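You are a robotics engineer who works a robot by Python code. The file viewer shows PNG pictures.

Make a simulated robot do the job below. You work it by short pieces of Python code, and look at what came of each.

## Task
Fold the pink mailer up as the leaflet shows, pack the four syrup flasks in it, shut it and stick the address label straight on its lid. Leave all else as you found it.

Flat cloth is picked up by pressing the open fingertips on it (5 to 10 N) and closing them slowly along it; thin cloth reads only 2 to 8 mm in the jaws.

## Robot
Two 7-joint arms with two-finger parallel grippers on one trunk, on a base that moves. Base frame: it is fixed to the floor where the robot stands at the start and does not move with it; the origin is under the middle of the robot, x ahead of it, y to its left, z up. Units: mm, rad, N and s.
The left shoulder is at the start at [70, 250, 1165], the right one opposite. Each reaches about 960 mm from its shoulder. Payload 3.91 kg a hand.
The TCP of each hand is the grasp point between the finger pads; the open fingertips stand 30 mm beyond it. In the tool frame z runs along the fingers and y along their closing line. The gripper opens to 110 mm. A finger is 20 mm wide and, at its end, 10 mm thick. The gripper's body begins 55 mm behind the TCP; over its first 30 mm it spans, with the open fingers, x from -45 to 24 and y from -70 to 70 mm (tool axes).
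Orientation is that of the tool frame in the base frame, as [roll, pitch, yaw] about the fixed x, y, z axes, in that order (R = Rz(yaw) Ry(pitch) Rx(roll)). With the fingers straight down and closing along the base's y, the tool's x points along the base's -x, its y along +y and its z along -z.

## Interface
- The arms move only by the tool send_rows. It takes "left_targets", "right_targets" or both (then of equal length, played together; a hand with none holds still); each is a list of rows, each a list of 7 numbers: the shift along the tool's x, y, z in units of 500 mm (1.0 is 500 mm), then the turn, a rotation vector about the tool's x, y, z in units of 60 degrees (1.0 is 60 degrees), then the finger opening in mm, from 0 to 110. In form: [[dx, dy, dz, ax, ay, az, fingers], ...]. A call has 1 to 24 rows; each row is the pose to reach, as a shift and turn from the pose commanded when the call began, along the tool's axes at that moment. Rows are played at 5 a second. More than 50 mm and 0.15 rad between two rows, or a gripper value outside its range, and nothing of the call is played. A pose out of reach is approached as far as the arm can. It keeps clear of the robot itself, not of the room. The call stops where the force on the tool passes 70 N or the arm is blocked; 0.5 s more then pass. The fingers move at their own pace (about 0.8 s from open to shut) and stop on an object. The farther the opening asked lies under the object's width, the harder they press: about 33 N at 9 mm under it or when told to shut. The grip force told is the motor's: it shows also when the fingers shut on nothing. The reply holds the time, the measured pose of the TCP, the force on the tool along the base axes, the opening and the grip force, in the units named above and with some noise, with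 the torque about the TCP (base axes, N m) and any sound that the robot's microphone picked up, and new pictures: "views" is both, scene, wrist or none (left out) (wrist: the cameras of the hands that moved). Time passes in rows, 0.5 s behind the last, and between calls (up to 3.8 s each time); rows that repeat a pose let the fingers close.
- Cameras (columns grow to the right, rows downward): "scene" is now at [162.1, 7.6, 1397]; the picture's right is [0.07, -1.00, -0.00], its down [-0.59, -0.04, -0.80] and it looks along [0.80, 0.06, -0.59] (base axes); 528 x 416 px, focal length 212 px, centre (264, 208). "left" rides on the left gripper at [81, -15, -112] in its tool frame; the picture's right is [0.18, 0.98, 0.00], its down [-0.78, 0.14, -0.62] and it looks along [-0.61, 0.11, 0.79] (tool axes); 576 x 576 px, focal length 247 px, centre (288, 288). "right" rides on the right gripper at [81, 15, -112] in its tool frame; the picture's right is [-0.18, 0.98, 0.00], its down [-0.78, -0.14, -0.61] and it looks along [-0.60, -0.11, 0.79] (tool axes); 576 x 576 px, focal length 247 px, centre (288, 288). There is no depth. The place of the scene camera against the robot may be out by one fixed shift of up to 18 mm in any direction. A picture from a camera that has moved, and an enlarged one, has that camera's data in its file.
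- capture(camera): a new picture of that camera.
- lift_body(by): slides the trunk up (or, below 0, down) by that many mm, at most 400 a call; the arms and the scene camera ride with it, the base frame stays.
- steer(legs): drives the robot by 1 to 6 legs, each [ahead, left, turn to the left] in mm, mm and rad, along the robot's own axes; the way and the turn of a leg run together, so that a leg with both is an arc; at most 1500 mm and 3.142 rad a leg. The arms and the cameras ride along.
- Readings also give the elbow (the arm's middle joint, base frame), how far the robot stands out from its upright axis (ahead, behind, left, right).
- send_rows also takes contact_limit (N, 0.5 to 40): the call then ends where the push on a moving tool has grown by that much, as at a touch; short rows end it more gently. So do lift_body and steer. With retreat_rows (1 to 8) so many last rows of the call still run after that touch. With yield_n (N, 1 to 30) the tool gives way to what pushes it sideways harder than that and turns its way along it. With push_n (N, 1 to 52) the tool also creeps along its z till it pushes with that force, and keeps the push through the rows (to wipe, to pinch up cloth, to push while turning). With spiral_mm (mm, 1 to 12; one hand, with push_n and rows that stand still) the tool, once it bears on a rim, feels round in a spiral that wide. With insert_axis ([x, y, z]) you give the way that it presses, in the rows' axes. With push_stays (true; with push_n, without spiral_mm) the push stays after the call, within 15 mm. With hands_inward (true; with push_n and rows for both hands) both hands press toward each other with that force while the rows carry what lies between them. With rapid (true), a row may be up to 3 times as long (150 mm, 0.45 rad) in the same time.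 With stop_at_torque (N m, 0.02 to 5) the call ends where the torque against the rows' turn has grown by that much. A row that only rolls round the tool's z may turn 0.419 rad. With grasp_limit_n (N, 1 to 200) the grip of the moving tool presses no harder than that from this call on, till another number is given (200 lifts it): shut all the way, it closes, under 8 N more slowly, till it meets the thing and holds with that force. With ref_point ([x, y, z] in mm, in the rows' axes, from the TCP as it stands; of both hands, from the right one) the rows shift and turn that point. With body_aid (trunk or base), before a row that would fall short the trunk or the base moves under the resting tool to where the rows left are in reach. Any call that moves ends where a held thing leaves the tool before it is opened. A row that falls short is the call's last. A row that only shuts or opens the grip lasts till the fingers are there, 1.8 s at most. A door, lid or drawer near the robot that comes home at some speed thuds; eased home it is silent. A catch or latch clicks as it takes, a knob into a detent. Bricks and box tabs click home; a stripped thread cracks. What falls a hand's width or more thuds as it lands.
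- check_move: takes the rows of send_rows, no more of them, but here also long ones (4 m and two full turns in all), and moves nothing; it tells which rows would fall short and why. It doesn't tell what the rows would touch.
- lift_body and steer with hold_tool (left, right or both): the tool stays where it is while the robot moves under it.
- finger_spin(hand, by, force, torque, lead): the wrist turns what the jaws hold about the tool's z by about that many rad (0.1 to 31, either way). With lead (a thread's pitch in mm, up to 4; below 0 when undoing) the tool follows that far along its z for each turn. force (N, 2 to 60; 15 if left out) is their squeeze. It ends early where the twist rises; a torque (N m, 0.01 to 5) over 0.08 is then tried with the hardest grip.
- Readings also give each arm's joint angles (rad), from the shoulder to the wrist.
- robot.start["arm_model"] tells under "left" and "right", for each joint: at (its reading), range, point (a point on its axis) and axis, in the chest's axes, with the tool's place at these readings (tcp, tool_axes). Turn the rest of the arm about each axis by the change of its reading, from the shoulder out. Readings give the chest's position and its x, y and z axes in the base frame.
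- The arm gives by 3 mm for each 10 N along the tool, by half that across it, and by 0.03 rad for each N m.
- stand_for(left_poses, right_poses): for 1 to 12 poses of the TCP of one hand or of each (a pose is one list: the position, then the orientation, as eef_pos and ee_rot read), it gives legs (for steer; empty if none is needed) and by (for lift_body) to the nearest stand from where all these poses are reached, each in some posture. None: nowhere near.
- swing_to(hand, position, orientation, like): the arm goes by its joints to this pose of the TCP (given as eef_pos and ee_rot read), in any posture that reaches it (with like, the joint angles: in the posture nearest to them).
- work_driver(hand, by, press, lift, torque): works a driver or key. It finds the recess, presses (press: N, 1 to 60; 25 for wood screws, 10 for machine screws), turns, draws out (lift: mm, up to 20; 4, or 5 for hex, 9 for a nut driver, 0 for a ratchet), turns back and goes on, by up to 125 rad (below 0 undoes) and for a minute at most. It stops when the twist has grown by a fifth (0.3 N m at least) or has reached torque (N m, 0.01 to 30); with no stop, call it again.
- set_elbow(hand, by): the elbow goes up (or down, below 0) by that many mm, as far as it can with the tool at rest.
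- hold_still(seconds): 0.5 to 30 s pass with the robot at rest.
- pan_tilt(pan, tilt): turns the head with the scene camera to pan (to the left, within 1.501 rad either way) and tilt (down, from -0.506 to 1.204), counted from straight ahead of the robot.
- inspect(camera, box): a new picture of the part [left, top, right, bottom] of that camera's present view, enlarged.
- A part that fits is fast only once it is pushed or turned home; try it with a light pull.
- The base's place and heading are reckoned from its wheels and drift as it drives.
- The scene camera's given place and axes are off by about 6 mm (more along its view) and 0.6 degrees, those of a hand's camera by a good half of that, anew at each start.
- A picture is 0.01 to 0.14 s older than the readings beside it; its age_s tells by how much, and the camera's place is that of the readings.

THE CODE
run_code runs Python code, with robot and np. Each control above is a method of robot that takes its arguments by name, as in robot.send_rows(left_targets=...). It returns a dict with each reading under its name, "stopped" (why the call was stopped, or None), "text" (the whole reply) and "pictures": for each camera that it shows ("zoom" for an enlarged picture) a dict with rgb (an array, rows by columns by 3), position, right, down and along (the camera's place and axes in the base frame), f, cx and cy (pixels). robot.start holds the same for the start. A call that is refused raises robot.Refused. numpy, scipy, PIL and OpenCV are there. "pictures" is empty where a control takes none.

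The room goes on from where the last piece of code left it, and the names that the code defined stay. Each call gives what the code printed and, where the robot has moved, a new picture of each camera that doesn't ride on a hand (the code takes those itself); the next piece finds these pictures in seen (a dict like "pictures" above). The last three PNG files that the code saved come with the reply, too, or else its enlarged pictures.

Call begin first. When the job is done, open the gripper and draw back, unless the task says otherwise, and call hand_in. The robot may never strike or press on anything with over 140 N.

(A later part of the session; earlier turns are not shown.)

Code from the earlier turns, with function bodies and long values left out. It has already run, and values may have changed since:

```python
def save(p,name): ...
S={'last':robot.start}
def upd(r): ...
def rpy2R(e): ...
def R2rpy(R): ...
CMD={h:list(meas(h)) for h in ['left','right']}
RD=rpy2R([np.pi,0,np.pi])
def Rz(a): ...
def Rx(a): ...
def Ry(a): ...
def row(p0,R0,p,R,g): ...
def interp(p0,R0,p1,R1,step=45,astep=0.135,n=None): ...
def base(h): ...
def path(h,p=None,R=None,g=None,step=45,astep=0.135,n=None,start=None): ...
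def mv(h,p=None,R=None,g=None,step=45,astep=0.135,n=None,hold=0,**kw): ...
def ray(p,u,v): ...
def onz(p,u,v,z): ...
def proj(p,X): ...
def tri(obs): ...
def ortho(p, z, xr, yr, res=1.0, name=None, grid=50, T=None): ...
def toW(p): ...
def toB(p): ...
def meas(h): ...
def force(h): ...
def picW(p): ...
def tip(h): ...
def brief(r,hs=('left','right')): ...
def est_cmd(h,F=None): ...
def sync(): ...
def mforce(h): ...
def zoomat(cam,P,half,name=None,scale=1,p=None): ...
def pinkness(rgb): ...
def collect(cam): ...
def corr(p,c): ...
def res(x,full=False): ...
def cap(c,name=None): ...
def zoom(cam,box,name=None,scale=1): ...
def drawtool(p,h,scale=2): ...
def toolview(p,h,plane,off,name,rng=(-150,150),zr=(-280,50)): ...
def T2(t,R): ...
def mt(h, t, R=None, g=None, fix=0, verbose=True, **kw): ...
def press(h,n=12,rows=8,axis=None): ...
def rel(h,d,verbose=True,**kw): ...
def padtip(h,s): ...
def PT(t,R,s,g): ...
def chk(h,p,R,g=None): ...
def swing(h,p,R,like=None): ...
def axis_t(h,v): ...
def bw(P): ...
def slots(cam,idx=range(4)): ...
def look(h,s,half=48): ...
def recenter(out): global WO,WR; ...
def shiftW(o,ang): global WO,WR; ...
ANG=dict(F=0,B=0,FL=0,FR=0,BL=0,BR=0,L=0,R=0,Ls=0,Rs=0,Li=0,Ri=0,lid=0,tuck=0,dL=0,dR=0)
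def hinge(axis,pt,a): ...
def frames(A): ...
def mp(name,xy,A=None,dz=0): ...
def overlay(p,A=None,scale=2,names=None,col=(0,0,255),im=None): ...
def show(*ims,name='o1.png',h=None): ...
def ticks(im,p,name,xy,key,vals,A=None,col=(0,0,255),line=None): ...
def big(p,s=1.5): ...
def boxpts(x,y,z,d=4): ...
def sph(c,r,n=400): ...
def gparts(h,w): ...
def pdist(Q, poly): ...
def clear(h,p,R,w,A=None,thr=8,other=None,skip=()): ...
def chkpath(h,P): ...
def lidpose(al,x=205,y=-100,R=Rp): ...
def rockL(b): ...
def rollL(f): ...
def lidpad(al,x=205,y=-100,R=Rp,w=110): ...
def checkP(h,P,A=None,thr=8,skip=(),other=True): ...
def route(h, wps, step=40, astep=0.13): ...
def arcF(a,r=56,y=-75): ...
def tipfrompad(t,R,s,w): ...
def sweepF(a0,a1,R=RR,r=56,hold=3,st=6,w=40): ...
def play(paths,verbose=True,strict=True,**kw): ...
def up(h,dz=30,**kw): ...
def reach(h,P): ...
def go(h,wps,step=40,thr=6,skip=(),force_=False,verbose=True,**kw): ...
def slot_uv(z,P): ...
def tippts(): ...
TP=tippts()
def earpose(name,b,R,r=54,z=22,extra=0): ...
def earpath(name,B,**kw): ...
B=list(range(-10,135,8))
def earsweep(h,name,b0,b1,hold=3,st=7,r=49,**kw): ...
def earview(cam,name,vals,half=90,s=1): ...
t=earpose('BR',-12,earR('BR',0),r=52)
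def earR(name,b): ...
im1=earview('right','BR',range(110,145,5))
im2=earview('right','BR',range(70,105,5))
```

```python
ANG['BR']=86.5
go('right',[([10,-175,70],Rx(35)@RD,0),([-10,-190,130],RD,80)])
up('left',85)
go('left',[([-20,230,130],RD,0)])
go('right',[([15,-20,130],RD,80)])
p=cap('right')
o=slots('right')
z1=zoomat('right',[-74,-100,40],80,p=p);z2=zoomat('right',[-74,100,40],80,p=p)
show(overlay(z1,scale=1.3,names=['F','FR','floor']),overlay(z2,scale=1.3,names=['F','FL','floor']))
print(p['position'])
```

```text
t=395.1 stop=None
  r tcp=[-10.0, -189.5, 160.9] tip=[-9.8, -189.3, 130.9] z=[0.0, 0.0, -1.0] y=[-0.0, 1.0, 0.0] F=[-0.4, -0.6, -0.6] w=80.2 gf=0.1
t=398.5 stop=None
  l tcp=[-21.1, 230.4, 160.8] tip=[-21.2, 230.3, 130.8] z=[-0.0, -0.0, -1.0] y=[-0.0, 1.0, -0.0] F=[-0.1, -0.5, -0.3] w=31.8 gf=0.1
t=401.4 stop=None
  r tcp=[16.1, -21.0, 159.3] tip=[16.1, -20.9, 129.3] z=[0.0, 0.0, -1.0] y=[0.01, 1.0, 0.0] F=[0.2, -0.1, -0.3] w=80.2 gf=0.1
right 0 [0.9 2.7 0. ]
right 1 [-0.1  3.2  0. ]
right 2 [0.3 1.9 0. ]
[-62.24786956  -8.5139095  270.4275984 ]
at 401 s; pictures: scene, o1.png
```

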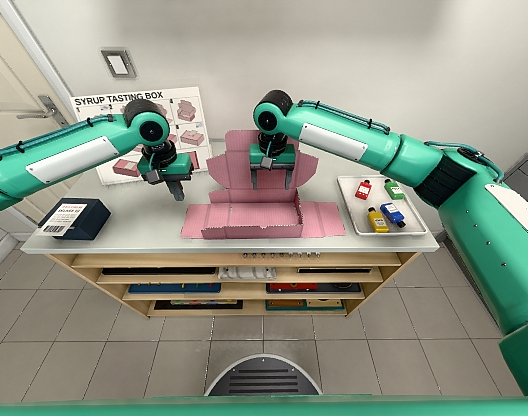

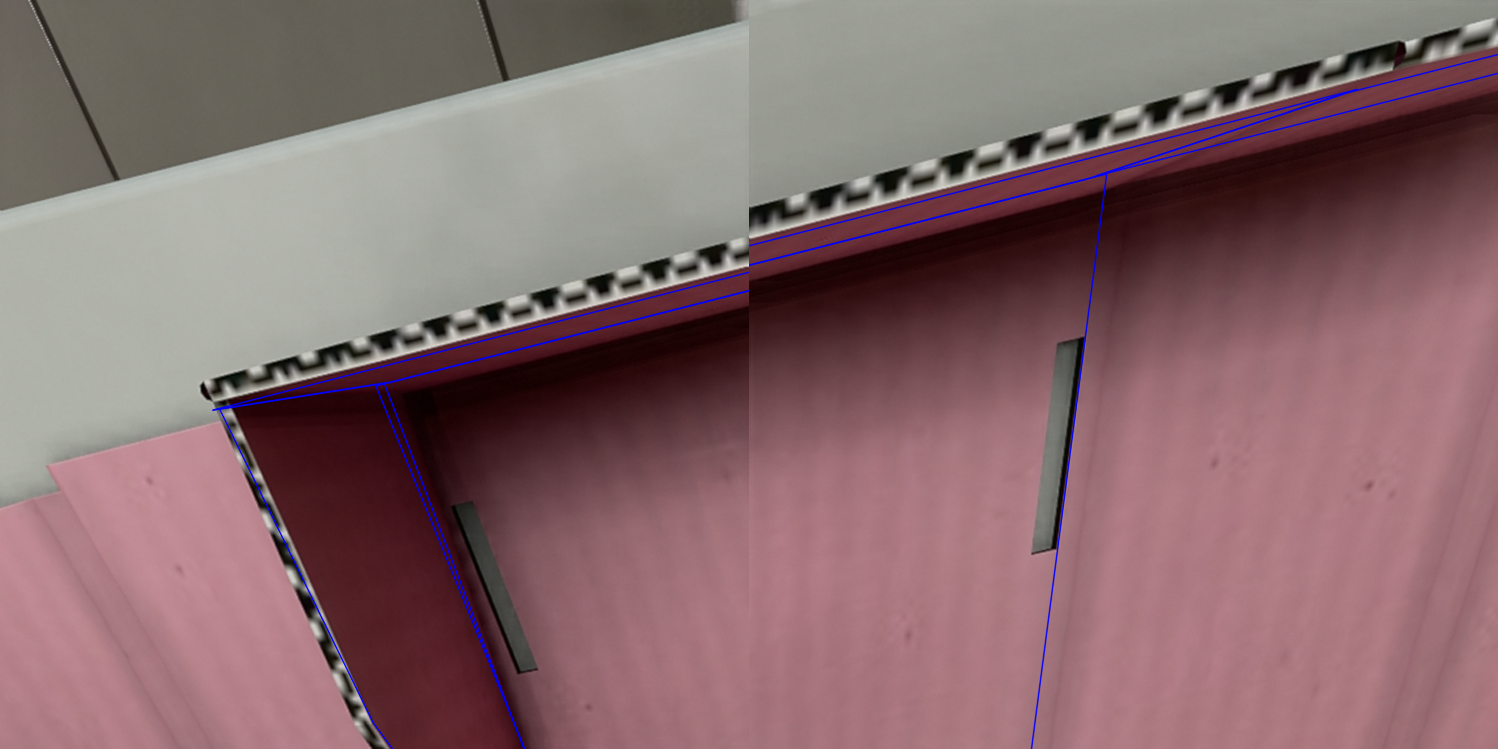

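```python
ANG['F']=89.5
shiftW([0.3,1.6,0],0)
go('right',[([15,-40,100],RD,70),([15,-40,18],RD,70)],verbose=False)
mt('right',[15,-40,0],RD,step=2.5,contact_limit=4,verbose=False)
press('right',20,axis=[0,0,-1])
t=earpose('FL',-12,earR('FL',0),r=49)
go('left',[(t+[-5,25,90],earR('FL',0),0),(t,earR('FL',0),0)])
earsweep('left','FL',-12,60);earsweep('left','FL',60,128)
im1=earview('left','FL',range(110,145,5))
earsweep('left','FL',128,68)
im2=earview('left','FL',range(70,105,5))
show(im1,im2)
```

```text
W origin [ 632.2 -300.9  880.5] heading -3.95
  ** stopped: stopped in row 8 (right hand): the force on the tool changed by as much as was asked; the commanded pose now l
t=406.7 stop=None
  r tcp=[12.8, -39.6, 32.6] tip=[13.0, -39.6, 2.6] z=[0.01, -0.0, -1.0] y=[-0.01, 1.0, -0.0] F=[-2.6, -1.9, 20.5] w=70.1 gf=0.0
t=409.2 stop=None
  l tcp=[-103.0, 167.3, 51.1] tip=[-103.0, 154.7, 23.9] z=[-0.0, -0.42, -0.91] y=[-0.0, 0.91, -0.42] F=[0.0, -0.2, 0.2] w=0.1 gf=0.2
FL 60 [ 1.1  0.1 -0.1] [-0.6  0.1  0. ]
FL 128 [ 0.7  0.8 -1. ] [-0.5  1.3  0. ]
FL 68 [-1.3 -0.3  0.4] [ 0. -0.  0.]
at 417 s; pictures: scene, o1.png
```

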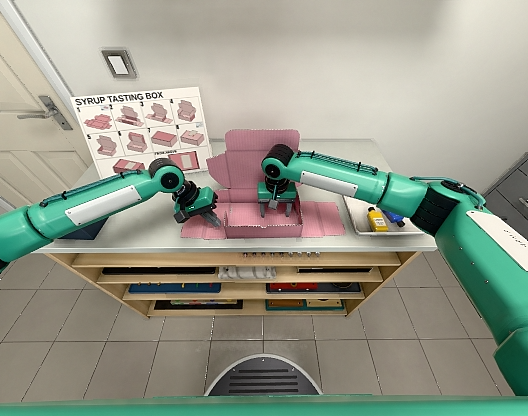

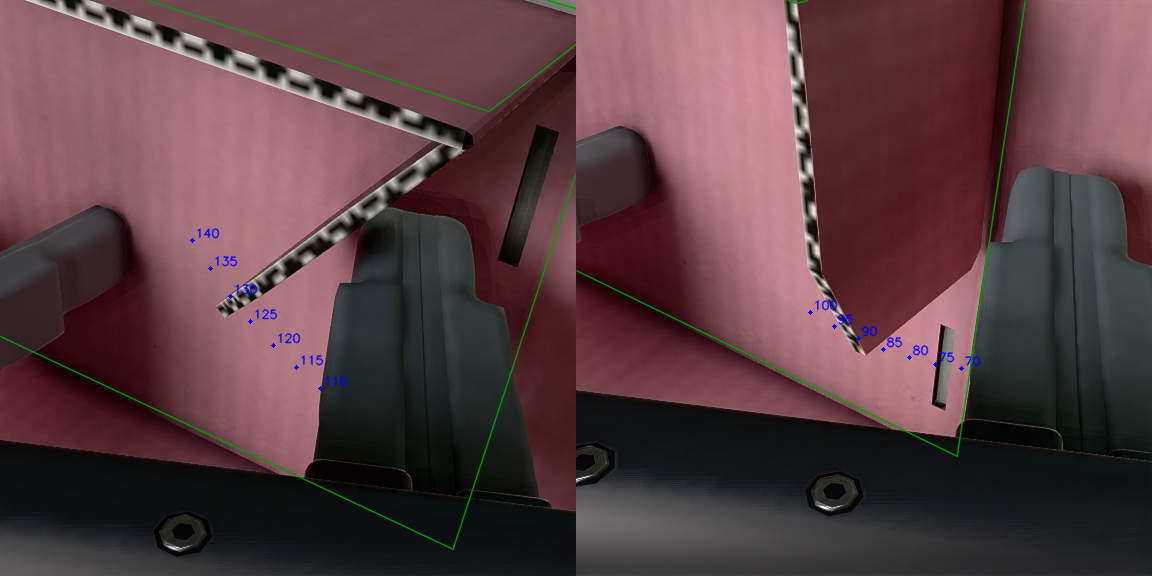

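```python
ANG['FL']=88
t=earpose('BL',-12,earR('BL',0),r=52)
go('left',[([-20,190,30],Rx(-30)@RD,0),([40,225,40],Rx(-50)@RD,0),([100,225,35],Rx(-50)@RD,0),(t,Rx(-42)@RD,0)],thr=5)
earsweep('left','BL',-12,60,r=52);earsweep('left','BL',60,129)
im1=earview('left','BL',range(110,145,5))
earsweep('left','BL',129,68)
im2=earview('left','BL',range(70,105,5))
show(im1,im2)
```

```text
t=419.6 stop=None
  l tcp=[108.2, 180.1, 45.7] tip=[108.3, 160.0, 23.5] z=[0.0, -0.67, -0.74] y=[-0.0, 0.74, -0.67] F=[0.3, -0.1, 0.6] w=0.1 gf=0.0
BL 60 [ 0.9 -0.1  0.1] [0.3 0.9 0.1]
BL 129 [ 0.2  0.5 -0.1] [0.2 1.1 0.3]
BL 68 [-1.   0.7 -1.2] [-0.3  0.1  0. ]
at 428 s; pictures: scene, o1.png
```

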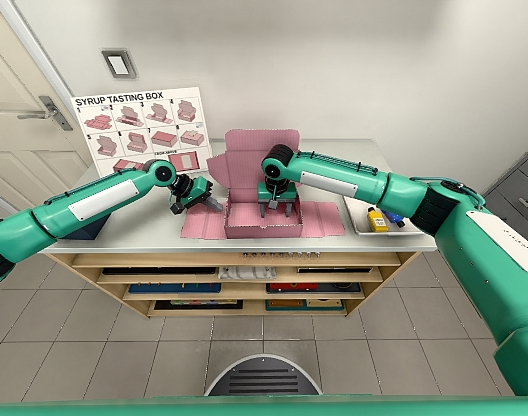

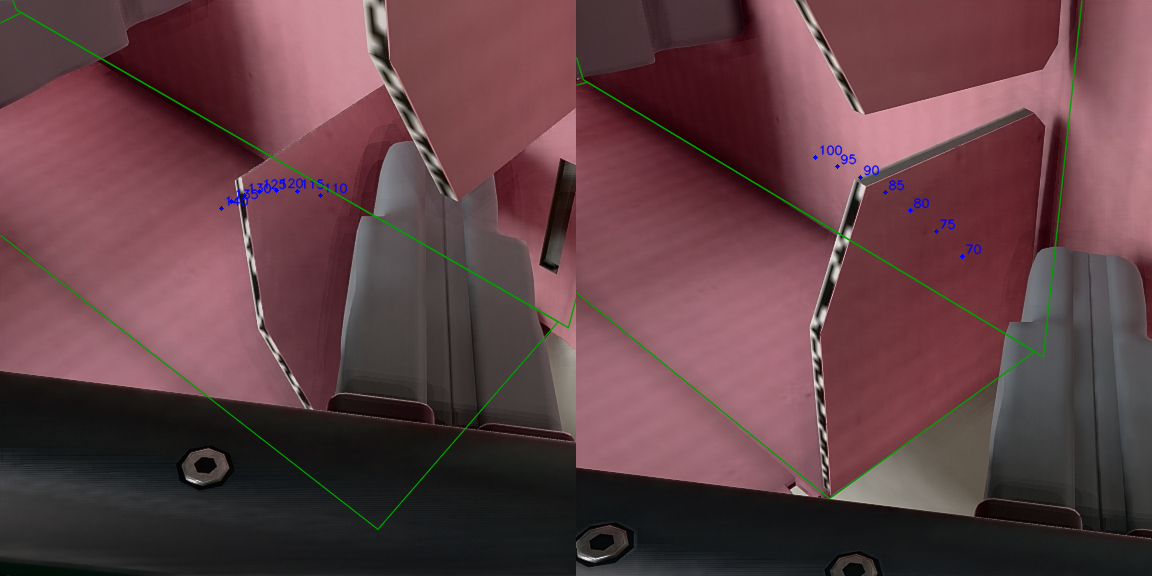

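```python
ANG['BL']=89
Rw=Rx(-78)@RD
go('left',[([10,190,80],Rx(-38)@RD,0),([0,260,120],Rx(-50)@RD,110),(tipfrompad([0,285,40],Rw,1,110),Rw,110),(tipfrompad([0,285,15],Rw,1,110),Rw,110)],thr=3)
p=cap('left')
z=zoomat('left',[-40,255,3],90,p=p)
im=overlay(z,scale=1.3,names=['L','Li'])
im=overlay(z,dict(ANG,L=2),scale=1.3,names=['Li'],col=(0,160,0),im=im)
show(big(p,1.3),im)
```

```text
t=430.1 stop=None
  l tcp=[-0.4, 302.3, 73.9] tip=[-0.3, 273.0, 67.7] z=[0.0, -0.98, -0.21] y=[-0.0, 0.21, -0.98] F=[-0.6, -0.3, -0.5] w=110.0 gf=0.1
at 430 s; pictures: scene, o1.png
```

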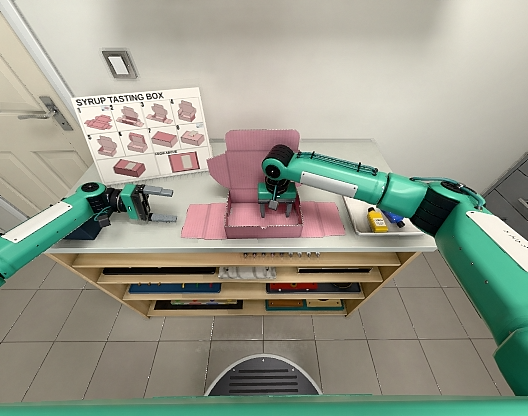

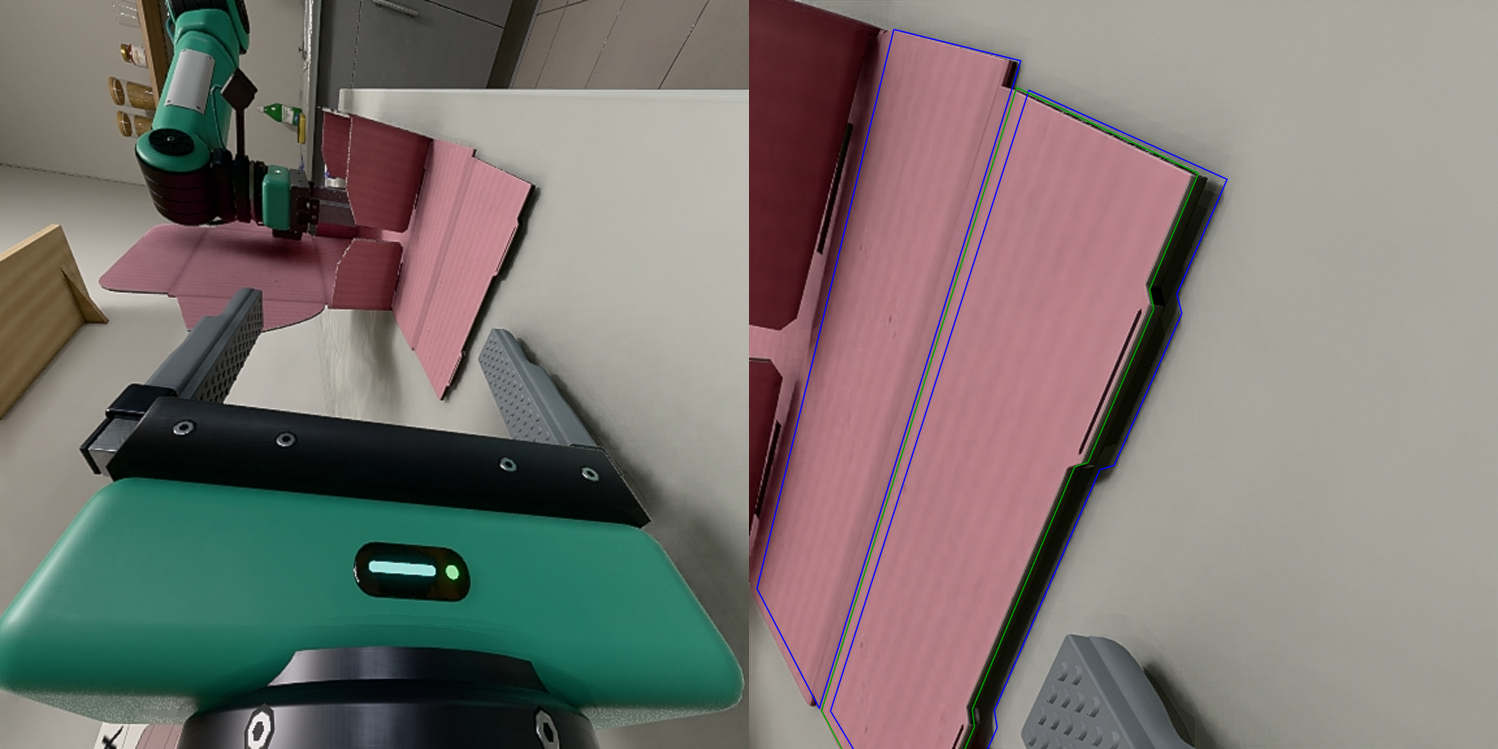

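```python
def sidepose(sy,y,z,th,w,x=0):
    R=Rx(-sy*th)@RD
    return (PT([x,sy*y,z],R,sy,w),R,w)
def sw(sy,y,z,th,w,x=0):
    p,R,w=sidepose(sy,y,z,th,w,x); return (p+30*R[:,2],R,w)
go('left',[sw(1,275,40,60,110),sw(1,268,20,10,110),sw(1,263,8,10,110)],thr=3,verbose=False)
rel('left',[0,0,-10],step=1,contact_limit=2,verbose=False)
print(padtip('left',1))
CMD['left']=est_cmd('left')
r=play({'left':[(*CMD['left'],80)]*6},grasp_limit_n=2.5)
print(padtip('left',1),mforce('left'))
im1=look('left',1,60)
show(im1)
```

```text
** stopped: stopped in row 10 (left hand): the force on the tool changed by as much as was asked; the commanded pose now l
[  0.74096451 263.89971372   0.94589483]
t=441.2 stop=None
  l tcp=[0.5, 215.1, 39.4] tip=[0.3, 210.3, 9.8] z=[-0.0, -0.16, -0.99] y=[-0.0, 0.99, -0.16] F=[-0.2, 5.2, 0.2] w=93.1 gf=1.7
[1.36768226e-01 2.56243027e+02 2.38415760e+00] [-0.47035875  3.90687377  0.06      ]
at 442 s; pictures: scene, o1.png
```

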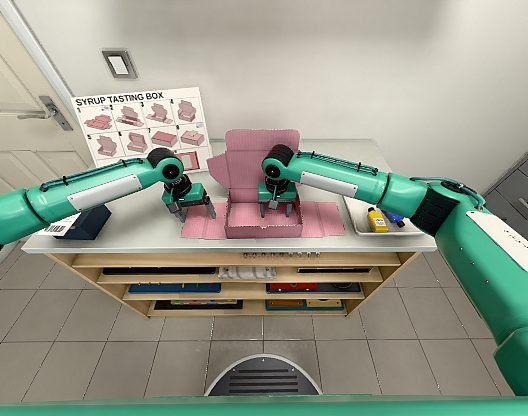

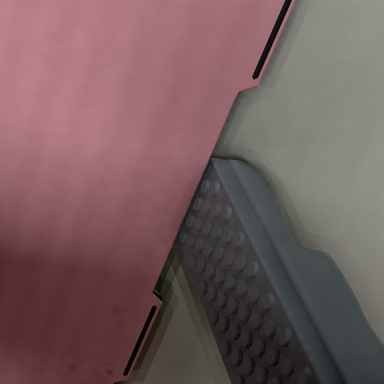

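```python
t0=padtip('left',1); w=S['last']['left_grip_width']
CMD['left']=list(meas('left'))
P=[]
for dz,dy,th in [(0.5,0,13),(1.5,0,18),(2.5,0,24),(4,0.5,30),(5.5,1,36),(7,2,42),(9,4,45),(11,7,45),(13,10,45),(13,10,45),(13,10,45)]:
    p,R,_=sidepose(1,t0[1]-dy,t0[2]+dz,th,w); P.append((p,R,80))
r=play({'left':P})
print(padtip('left',1),mforce('left'))
show(look('left',1,100))
```

```text
t=446.6 stop=None
  l tcp=[-0.6, 232.9, 69.5] tip=[-0.5, 211.4, 48.6] z=[0.0, -0.72, -0.7] y=[0.01, 0.7, -0.72] F=[0.3, 0.5, -0.2] w=79.1 gf=0.0
[-2.06427639e-01  2.38927723e+02  2.02250051e+01] [ 0.05989013 -0.28655396 -0.04      ]
at 447 s; pictures: scene, o1.png
```

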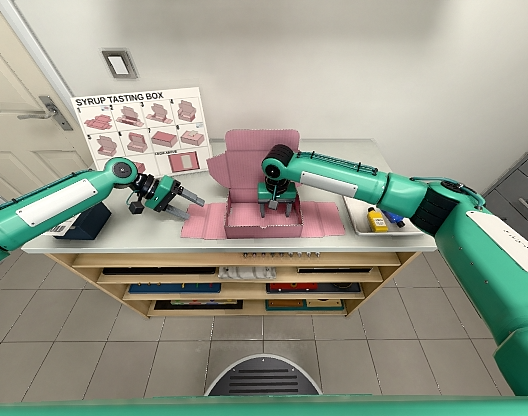

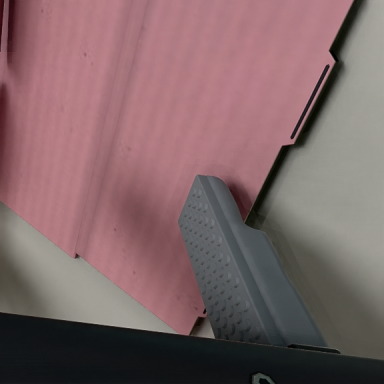

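```python
go('left',[sw(1,250,45,50,110),sw(1,280,35,74,110),sw(1,280,17,74,110)],thr=3,verbose=False,grasp_limit_n=200)
up('right',85)
RRv=Rz(90)@RD
go('right',[([-30,-35,105],RD,30),([-74.3,-35,105],RRv,30)],verbose=False)
mt('right',[-74.3,-35,100],RRv,fix=1,verbose=False)
o=slots('right')
mt('right',[-74.5,-35,30],RRv,step=15,fix=1)
show(cap('right')['rgb'])
```

```text
right 2 [1.1 0.8 0. ]
t=455.6 stop=None
  r tcp=[-73.3, -35.6, 60.5] tip=[-73.4, -35.7, 30.5] z=[-0.0, -0.0, -1.0] y=[-1.0, 0.01, 0.0] F=[-0.4, 0.4, 1.0] w=30.2 gf=0.0
at 456 s; pictures: scene, o1.png
```

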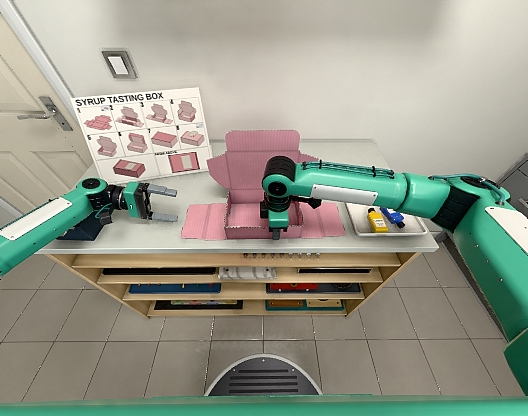

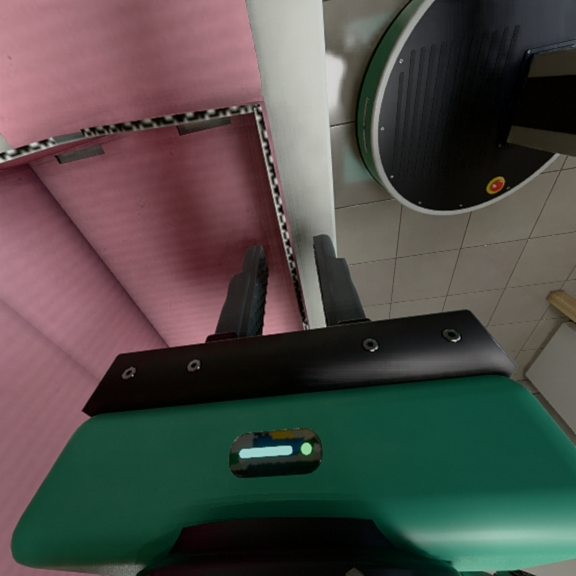

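```python
CMD['right']=est_cmd('right')
r=mv('right',g=0,hold=4,grasp_limit_n=22)
pR0,RR0=[a.copy() for a in CMD['right']]
def rollH(p0,R0,sy,f):
    c=np.array([0,-sy*150.,0]);Q=Rx(sy*f); return (c+Q@(p0-c),Q@R0,0)
r=play({'right':[rollH(pR0,RR0,1,b) for b in list(np.linspace(0,7,7)[1:])+[7]*2]})
p=cap('left')
im=ticks(big(p,1.3),p,'Li',(-68.5,257),'L',range(0,40,5))
show(im)
```

```text
t=457.8 stop=None
  r tcp=[-73.3, -36.0, 60.5] tip=[-73.3, -36.0, 30.5] z=[-0.0, 0.0, -1.0] y=[-1.0, 0.0, 0.0] F=[1.3, 0.3, 1.6] w=2.8 gf=20.2
t=459.5 stop=None
  r tcp=[-73.2, -43.9, 74.7] tip=[-73.2, -40.3, 44.9] z=[-0.0, 0.12, -0.99] y=[-1.0, -0.0, 0.0] F=[0.0, -0.7, -1.6] w=2.8 gf=20.4
at 460 s; pictures: scene, o1.png
```

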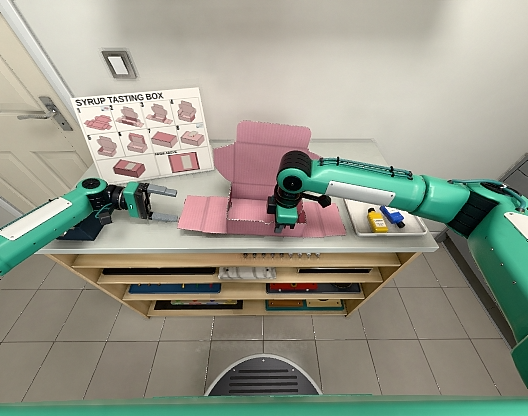

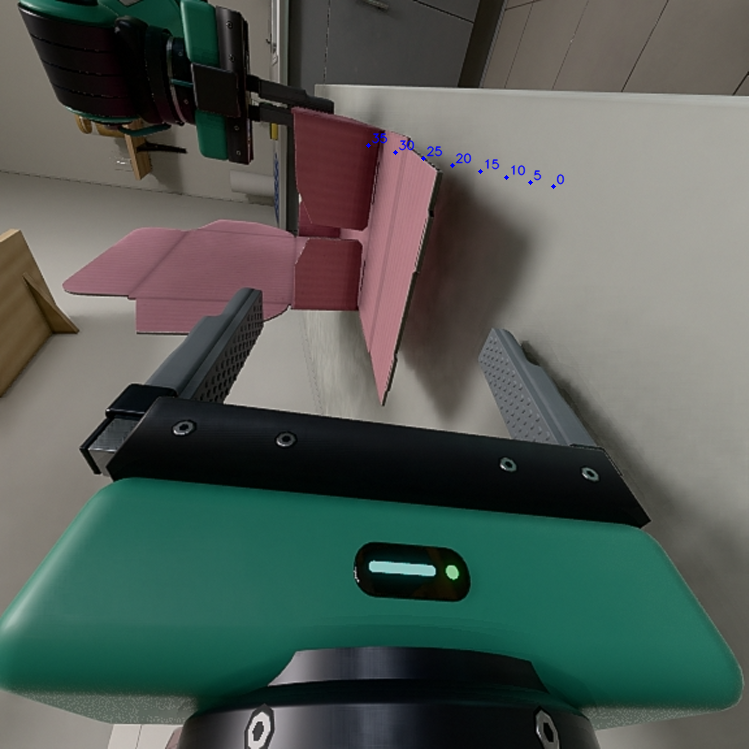

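```python
CMD['left']=est_cmd('left')
p,R,w=sidepose(1,222,15,75,110)
mv('left',p,R,w,step=12,verbose=False)
r=play({'right':[rollH(pR0,RR0,1,b) for b in list(np.linspace(7,0,7)[1:])+[0]*2]},verbose=False)
r=mv('right',g=30,hold=2,verbose=False)
up('right',55)
go('right',[([-2,-58,95],RRv,50),([-2,-58,20],RRv,50)],verbose=False)
mt('right',[-2,-58,0],RRv,step=2.5,contact_limit=4,verbose=False)
press('right',22,axis=[0,0,-1])
o=slots('right');o2=slots('scene')
z=zoomat('scene',[0,120,30],55)
show(overlay(z,dict(ANG,L=9),scale=1.6,names=['floor','F','L','Li','B','BL','FL']))
```

```text
** stopped: stopped in row 9 (right hand): the force on the tool changed by as much as was asked; the commanded pose now l
t=470.7 stop=None
  r tcp=[-1.4, -58.1, 32.7] tip=[-1.5, -58.2, 2.7] z=[-0.0, -0.0, -1.0] y=[-1.0, 0.0, 0.0] F=[-2.4, -3.7, 22.7] w=49.7 gf=0.1
scene 0 [ 0.3 -1.3 -0. ]
at 471 s; pictures: scene, o1.png
```

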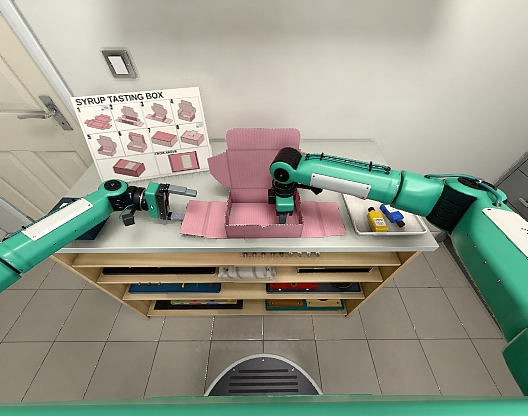

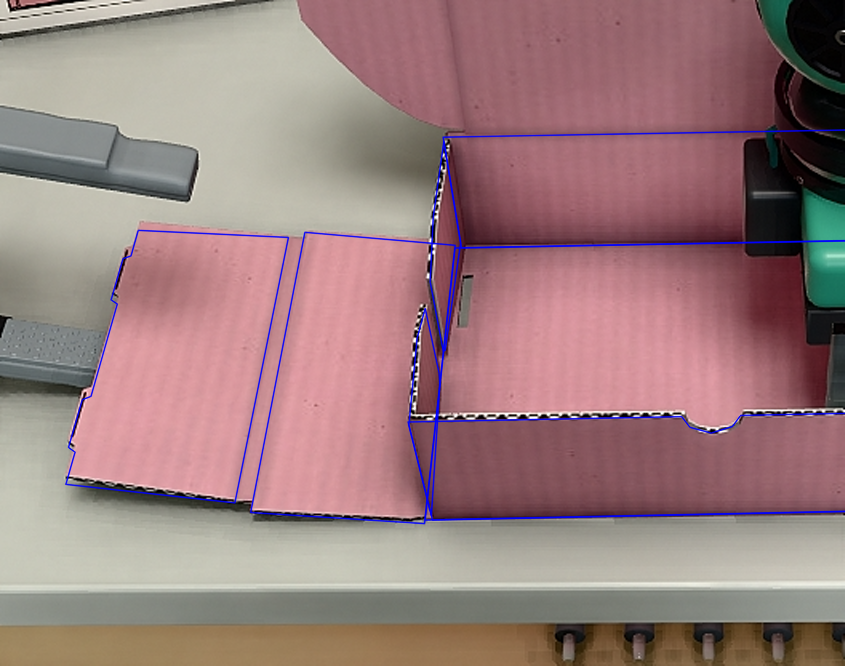

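```python
def sidearc(sy,a,r=100,w=110):
    th=np.interp(a,[8,30,90],[75,70,45]); ar=np.radians(a)
    return sidepose(sy,116+r*np.cos(ar)+1.2*np.sin(ar),1.2+r*np.sin(ar)-1.2*np.cos(ar),th,w)
def sidesweep(h,sy,a0,a1,hold=3):
    if np.linalg.norm(force(h))<2.5: CMD[h]=est_cmd(h)
    n=max(2,int(abs(a1-a0)/6)+1)
    P=[sidearc(sy,a) for a in list(np.linspace(a0,a1,n+1)[1:])+[a1]*hold]
    reach(h,P); r=play({h:P},verbose=False)
    print(a1,np.round(padtip(h,sy),1),np.round(mforce(h),1))
A=list(range(15,95,8))
print(checkP('left',[sidearc(1,a) for a in A],[dict(ANG,L=a) for a in A],thr=10))
sidesweep('left',1,8,45);sidesweep('left',1,45,78)
p=cap('left')
z=zoomat('scene',[0,130,70],55)
show(overlay(p,dict(ANG,L=76),scale=1.2,names=['L','Li']),overlay(z,dict(ANG,L=76),scale=1.6,names=['F','L','Li','dL']))
```

```text
{('tip+', 'Li'): (0.0, 0), ('fing+', 'Li'): (0.0, 0)}
45 [  1.6 187.   69.9] [-0.3  0.7 -0.9]
78 [ -2.  137.   99.1] [-0.   0.9 -0.3]
at 475 s; pictures: scene, o1.png
```

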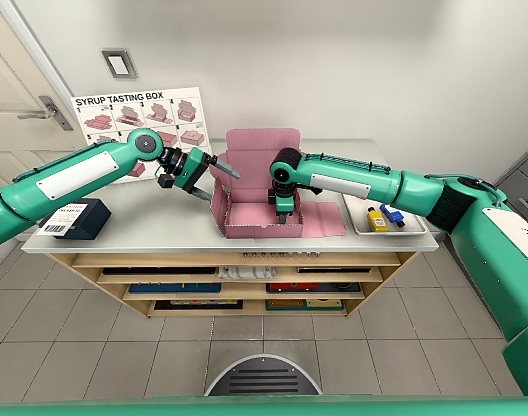

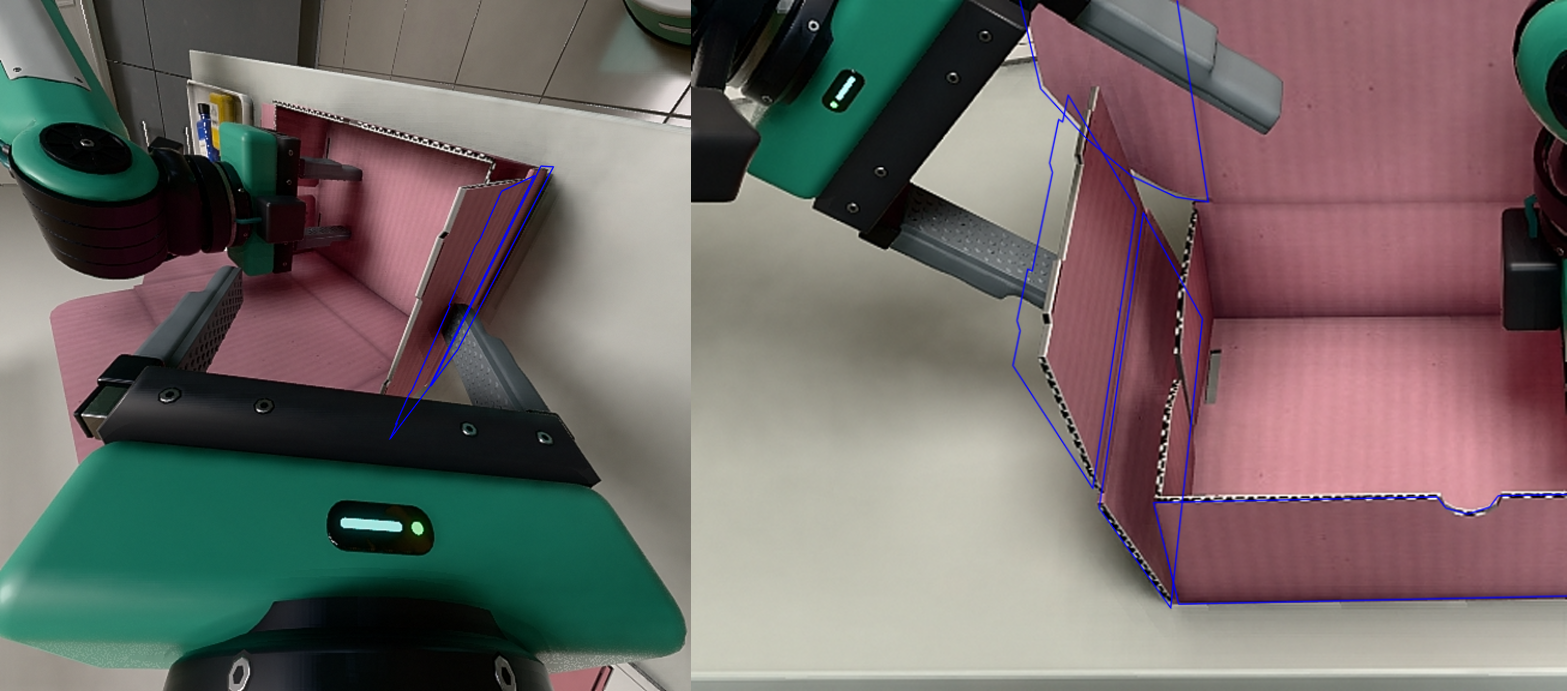

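```python
sidesweep('left',1,78,90);sidesweep('left',1,90,97)
z=zoomat('scene',[0,115,70],45)
im1=overlay(z,dict(ANG,L=90,Ls=12,Li=12),scale=1.4,names=['F','L','Li'])
sidesweep('left',1,97,50)
z=zoomat('scene',[0,130,70],45)
im2=ticks(big(z,1.4),z,'L',(-76,184.5),'L',range(45,80,5))
im2=ticks(im2,z,'Li',(-68.5,257),'Li',range(0,40,10),dict(ANG,L=57),col=(0,130,0))
show(im1,im2)
```

```text
90 [  0.8 117.6 102.2] [ 0.   0.9 -0.1]
97 [  0.7 106.8  99.1] [0.2 2.1 1.4]
50 [  0.7 179.9  76.2] [0.  0.1 0.4]
at 480 s; pictures: scene, o1.png
```

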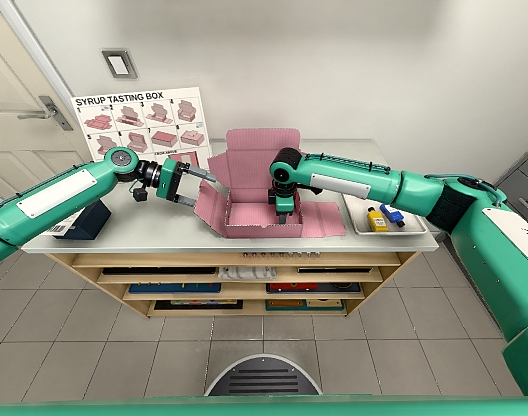

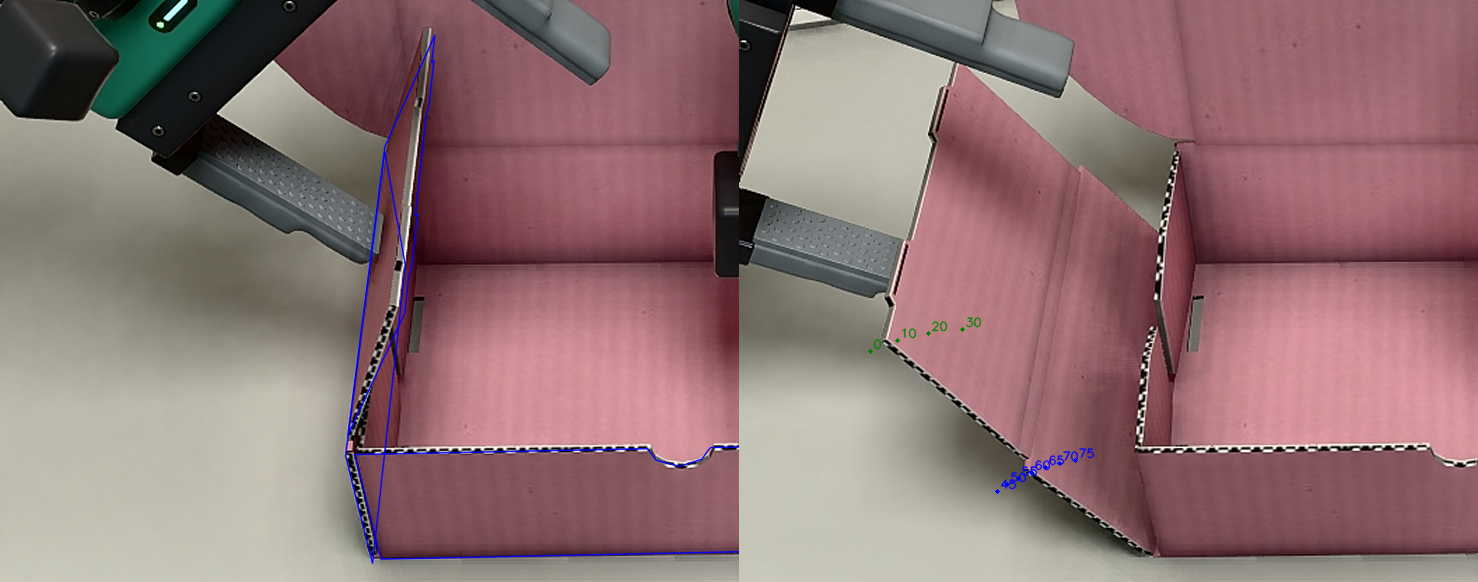

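```python
ANG.update(L=59,Ls=2,Li=2)
def viaB(y,z,th): return (y+59*np.cos(np.radians(th)),z-59*np.sin(np.radians(th)),th,50)
K1=[viaB(192,87,42),viaB(175,100,42),viaB(155,110,41),viaB(136,115,40),viaB(117.5,116,40),viaB(105,116,40),viaB(94,113,40),viaB(82,104,39)]
K2=[(119.5,57,35,50),(118.5,54,27,50),(118.5,51,19,50)]
K3=[(118.5,47,11,50),(118.5,42,5,50)]
K4=[(118.5,36,3,40),(118.5,30,2,30),(118.5,27,1,20)]
def keys(sy,K,start,sub=2):
    out=[];a=np.array(start,float)
    for k in K:
        k=np.array(k,float)
        for i in range(1,sub+1):
            q=a+(k-a)*i/sub
            out.append(sidepose(sy,q[0],q[1],q[2],q[3]))
        a=k
    return out
def runkeys(h,sy,K,start,sub=2,hold=3,**kw):
    if np.linalg.norm(force(h))<2.5: CMD[h]=est_cmd(h)
    P=keys(sy,K,start,sub); P+=[P[-1]]*hold
    reach(h,P); r=play({h:P},verbose=False,**kw)
    print(K[-1],np.round(padtip(h,sy),1),np.round(mforce(h),1),r[h+'_grip_width'],r[h+'_finger_force'],[l for l in r['text'].split('\n') if 'sound' in l or 'click' in l])
    return r
go('left',[sw(1,225,100,60,110),sw(1,275,135,50,110),sw(1,280,110,45,50),sw(1,255,55,42,50),sw(1,*K1[0])],thr=4)
runkeys('left',1,K1[1:],K1[0])
z=zoomat('scene',[0,100,70],45)
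im1=overlay(z,dict(ANG,L=90,Ls=25,Li=25),scale=1.4,names=['F','L','Li'])
runkeys('left',1,K2,K1[-1],sub=3)
z=zoomat('scene',[0,100,70],45)
im2=overlay(z,dict(ANG,L=90,Ls=50,Li=50),scale=1.4,names=['F','L','Li'])
show(im1,im2)
```

```text
t=482.4 stop=None
  l tcp=[-0.8, 235.9, 84.4] tip=[-0.8, 215.9, 62.0] z=[-0.0, -0.67, -0.75] y=[-0.0, 0.75, -0.67] F=[1.2, 0.5, -0.2] w=50.0 gf=0.1
(np.float64(127.85161172596128), np.float64(66.8700969280596), 39, 50) [  1.  129.8  70.5] [1.1 2.8 0.5] 49.7 0.1 []
(118.5, 51, 19, 50) [-1.000e-01  1.203e+02  5.450e+01] [-0.1  0.8  2.2] 50.2 0.0 []
at 488 s; pictures: scene, o1.png
```

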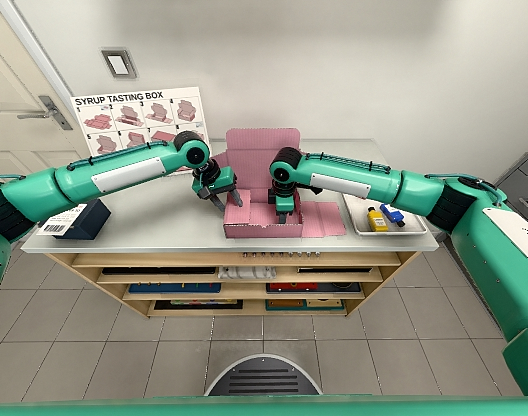

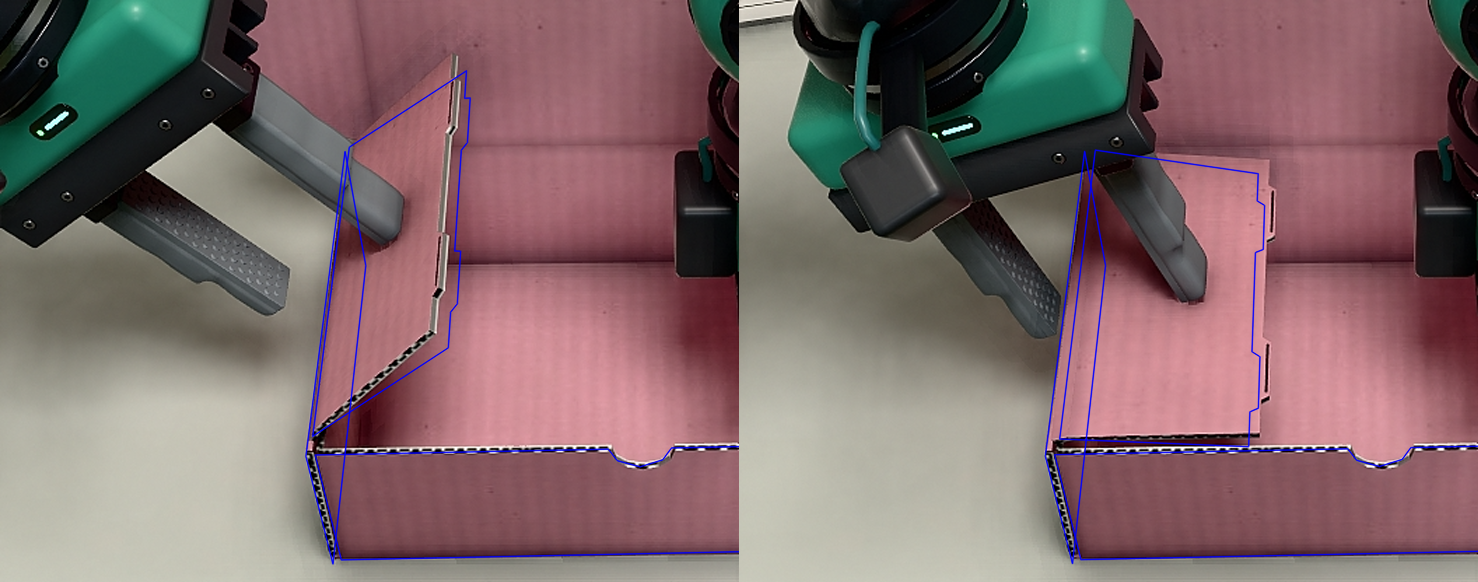

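```python
CMD['left']=est_cmd('left')
runkeys('left',1,K3,K2[-1],sub=3)
z=zoomat('scene',[0,100,50],45)
im1=overlay(z,dict(ANG,L=90,Ls=61,Li=61),scale=1.4,names=['F','L','Li'])
CMD['left']=est_cmd('left')
runkeys('left',1,K4,K3[-1],sub=2)
p=cap('left')
z=zoomat('scene',[0,100,50],45)
im2=overlay(z,dict(ANG,L=90,Ls=82,Li=82),scale=1.4,names=['F','L','Li'])
show(im1,im2);save(p,'l.png')
```

```text
(118.5, 42, 5, 50) [  0.6 117.4  42.4] [ 0.2 -0.5  2.8] 50.1 0.1 []
(118.5, 27, 1, 20) [ -0.9 116.6  31. ] [ 0.2 -7.4  6.9] 22.1 6.8 []
at 492 s; pictures: scene, o1.png, l.png
```

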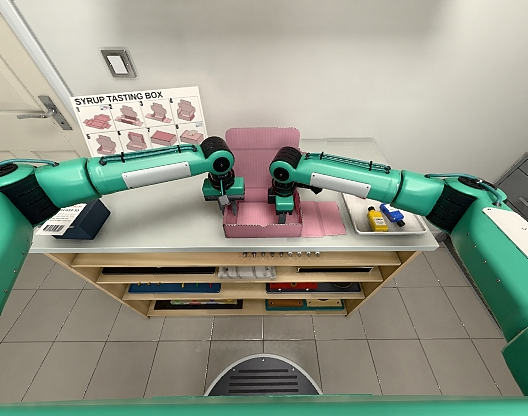

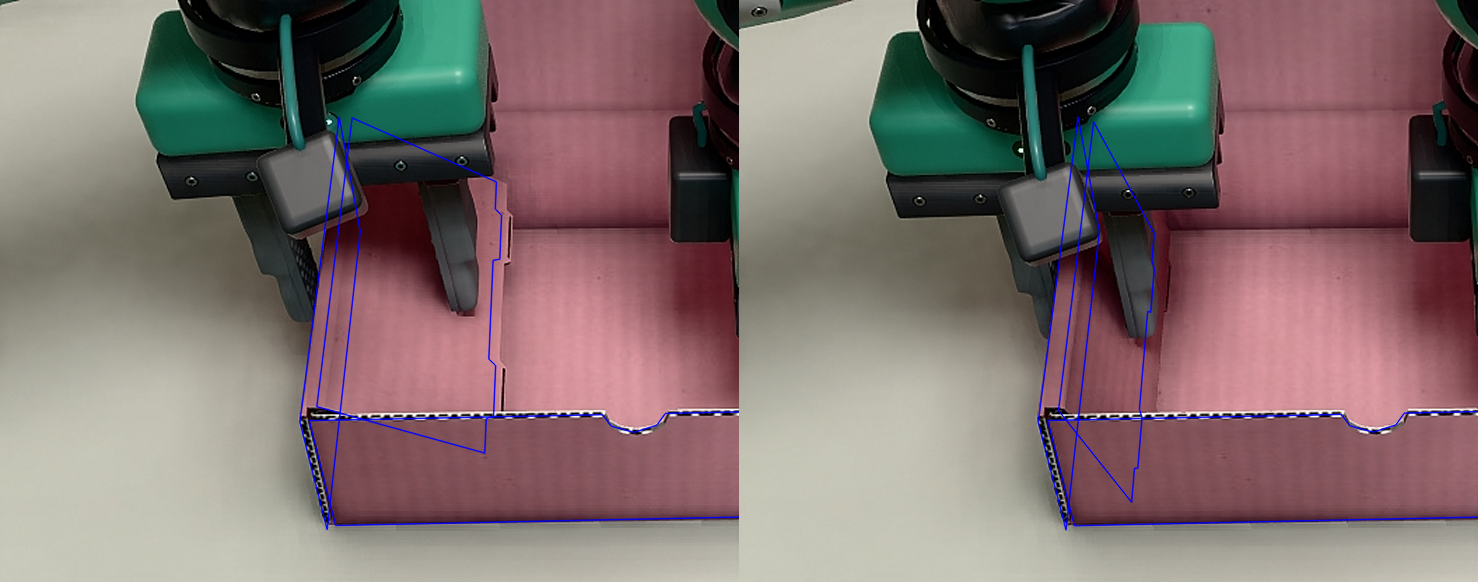

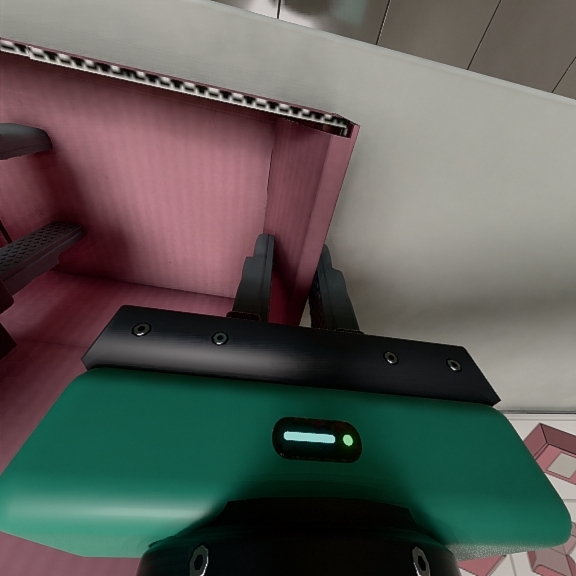

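```python
CMD['left']=est_cmd('left')
for w,z in ((16,31.5),(11,32)):
    p,R,_=sidepose(1,117.6,z,0.5,w+1.5)
    r=play({'left':[(p,R,w-2)]*5},grasp_limit_n=22)
    print(np.round(padtip('left',1),1),np.round(mforce('left'),1))
    CMD['left']=est_cmd('left')
p=cap('left')
z=zoomat('left',[-40,105,20],90,p=p)
z2=zoomat('scene',[20,100,30],30)
show(big(z,1.2),z2['rgb'])
```

```text
t=493.2 stop=None
  l tcp=[0.1, 106.8, 62.6] tip=[-0.0, 106.2, 32.6] z=[-0.01, -0.02, -1.0] y=[0.01, 1.0, -0.02] F=[1.1, -10.5, 3.7] w=20.7 gf=17.1
[  0.  116.5  32.4] [  1.1 -10.    3.9]
t=494.3 stop=None
  l tcp=[-0.9, 110.0, 60.7] tip=[-0.9, 109.6, 30.7] z=[0.0, -0.01, -1.0] y=[-0.0, 1.0, -0.01] F=[0.8, -12.8, 1.3] w=20.7 gf=17.6
[ -0.9 119.9  30.6] [ -0.1 -12.5   1.7]
at 494 s; pictures: scene, o1.png
```

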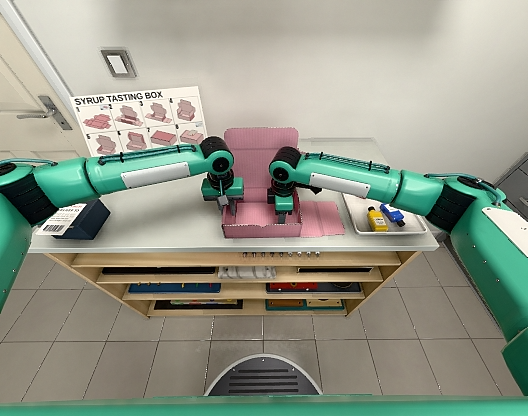

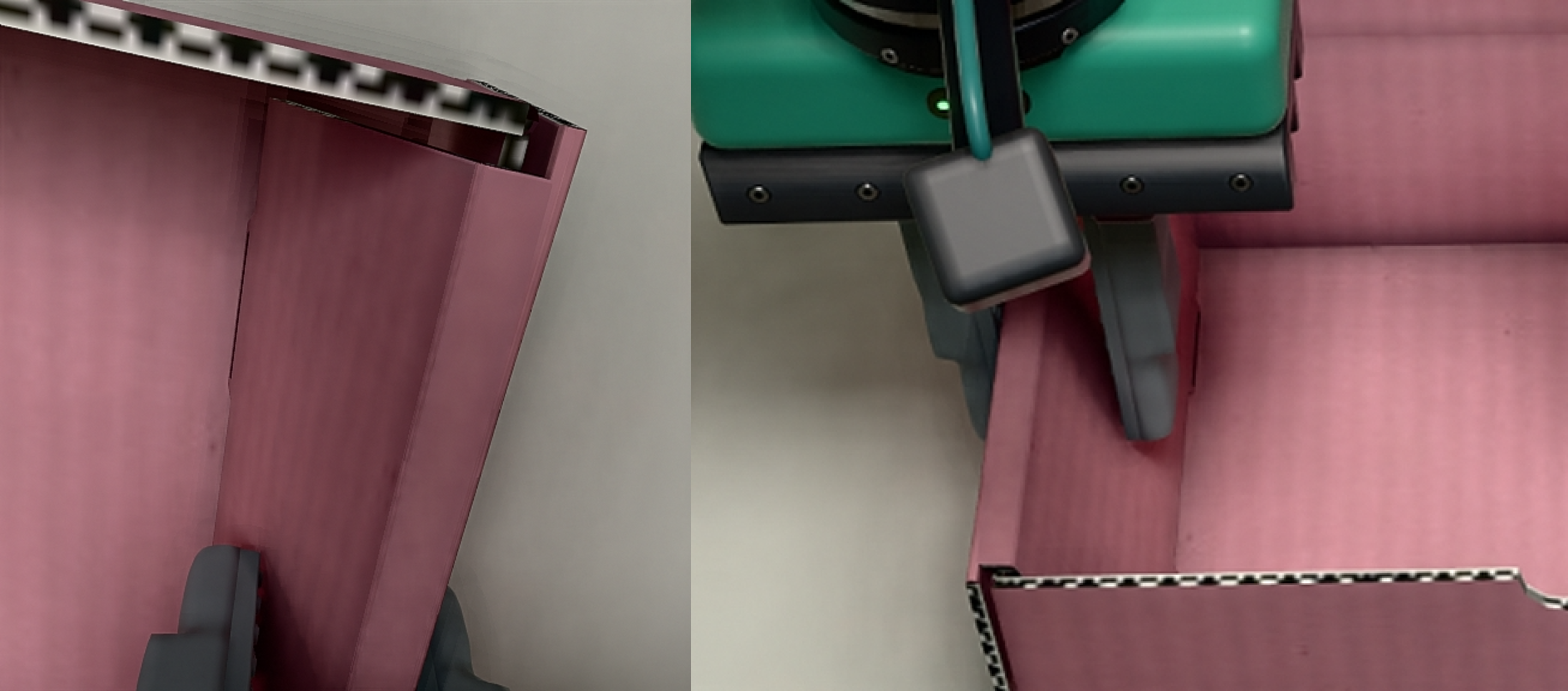

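```python
CMD['left']=est_cmd('left')
r=mv('left',CMD['left'][0]+[0,-2.8,0],hold=3)
print(mforce('left'),mforce('right'))
z2=zoomat('scene',[-72,110,66],14)
z=zoomat('left',[-72,112,66],30)
show(z['rgb'],z2['rgb'],h=700)
```

```text
t=495.2 stop=None
  l tcp=[-0.9, 110.0, 60.8] tip=[-0.9, 109.7, 30.8] z=[0.0, -0.01, -1.0] y=[-0.0, 1.0, -0.01] F=[-1.7, -4.7, 2.9] w=20.7 gf=17.5
[-1.60620603 -5.91475293  2.55      ] [-1.04665022  1.51146396 21.8       ]
at 495 s; pictures: scene, o1.png
```

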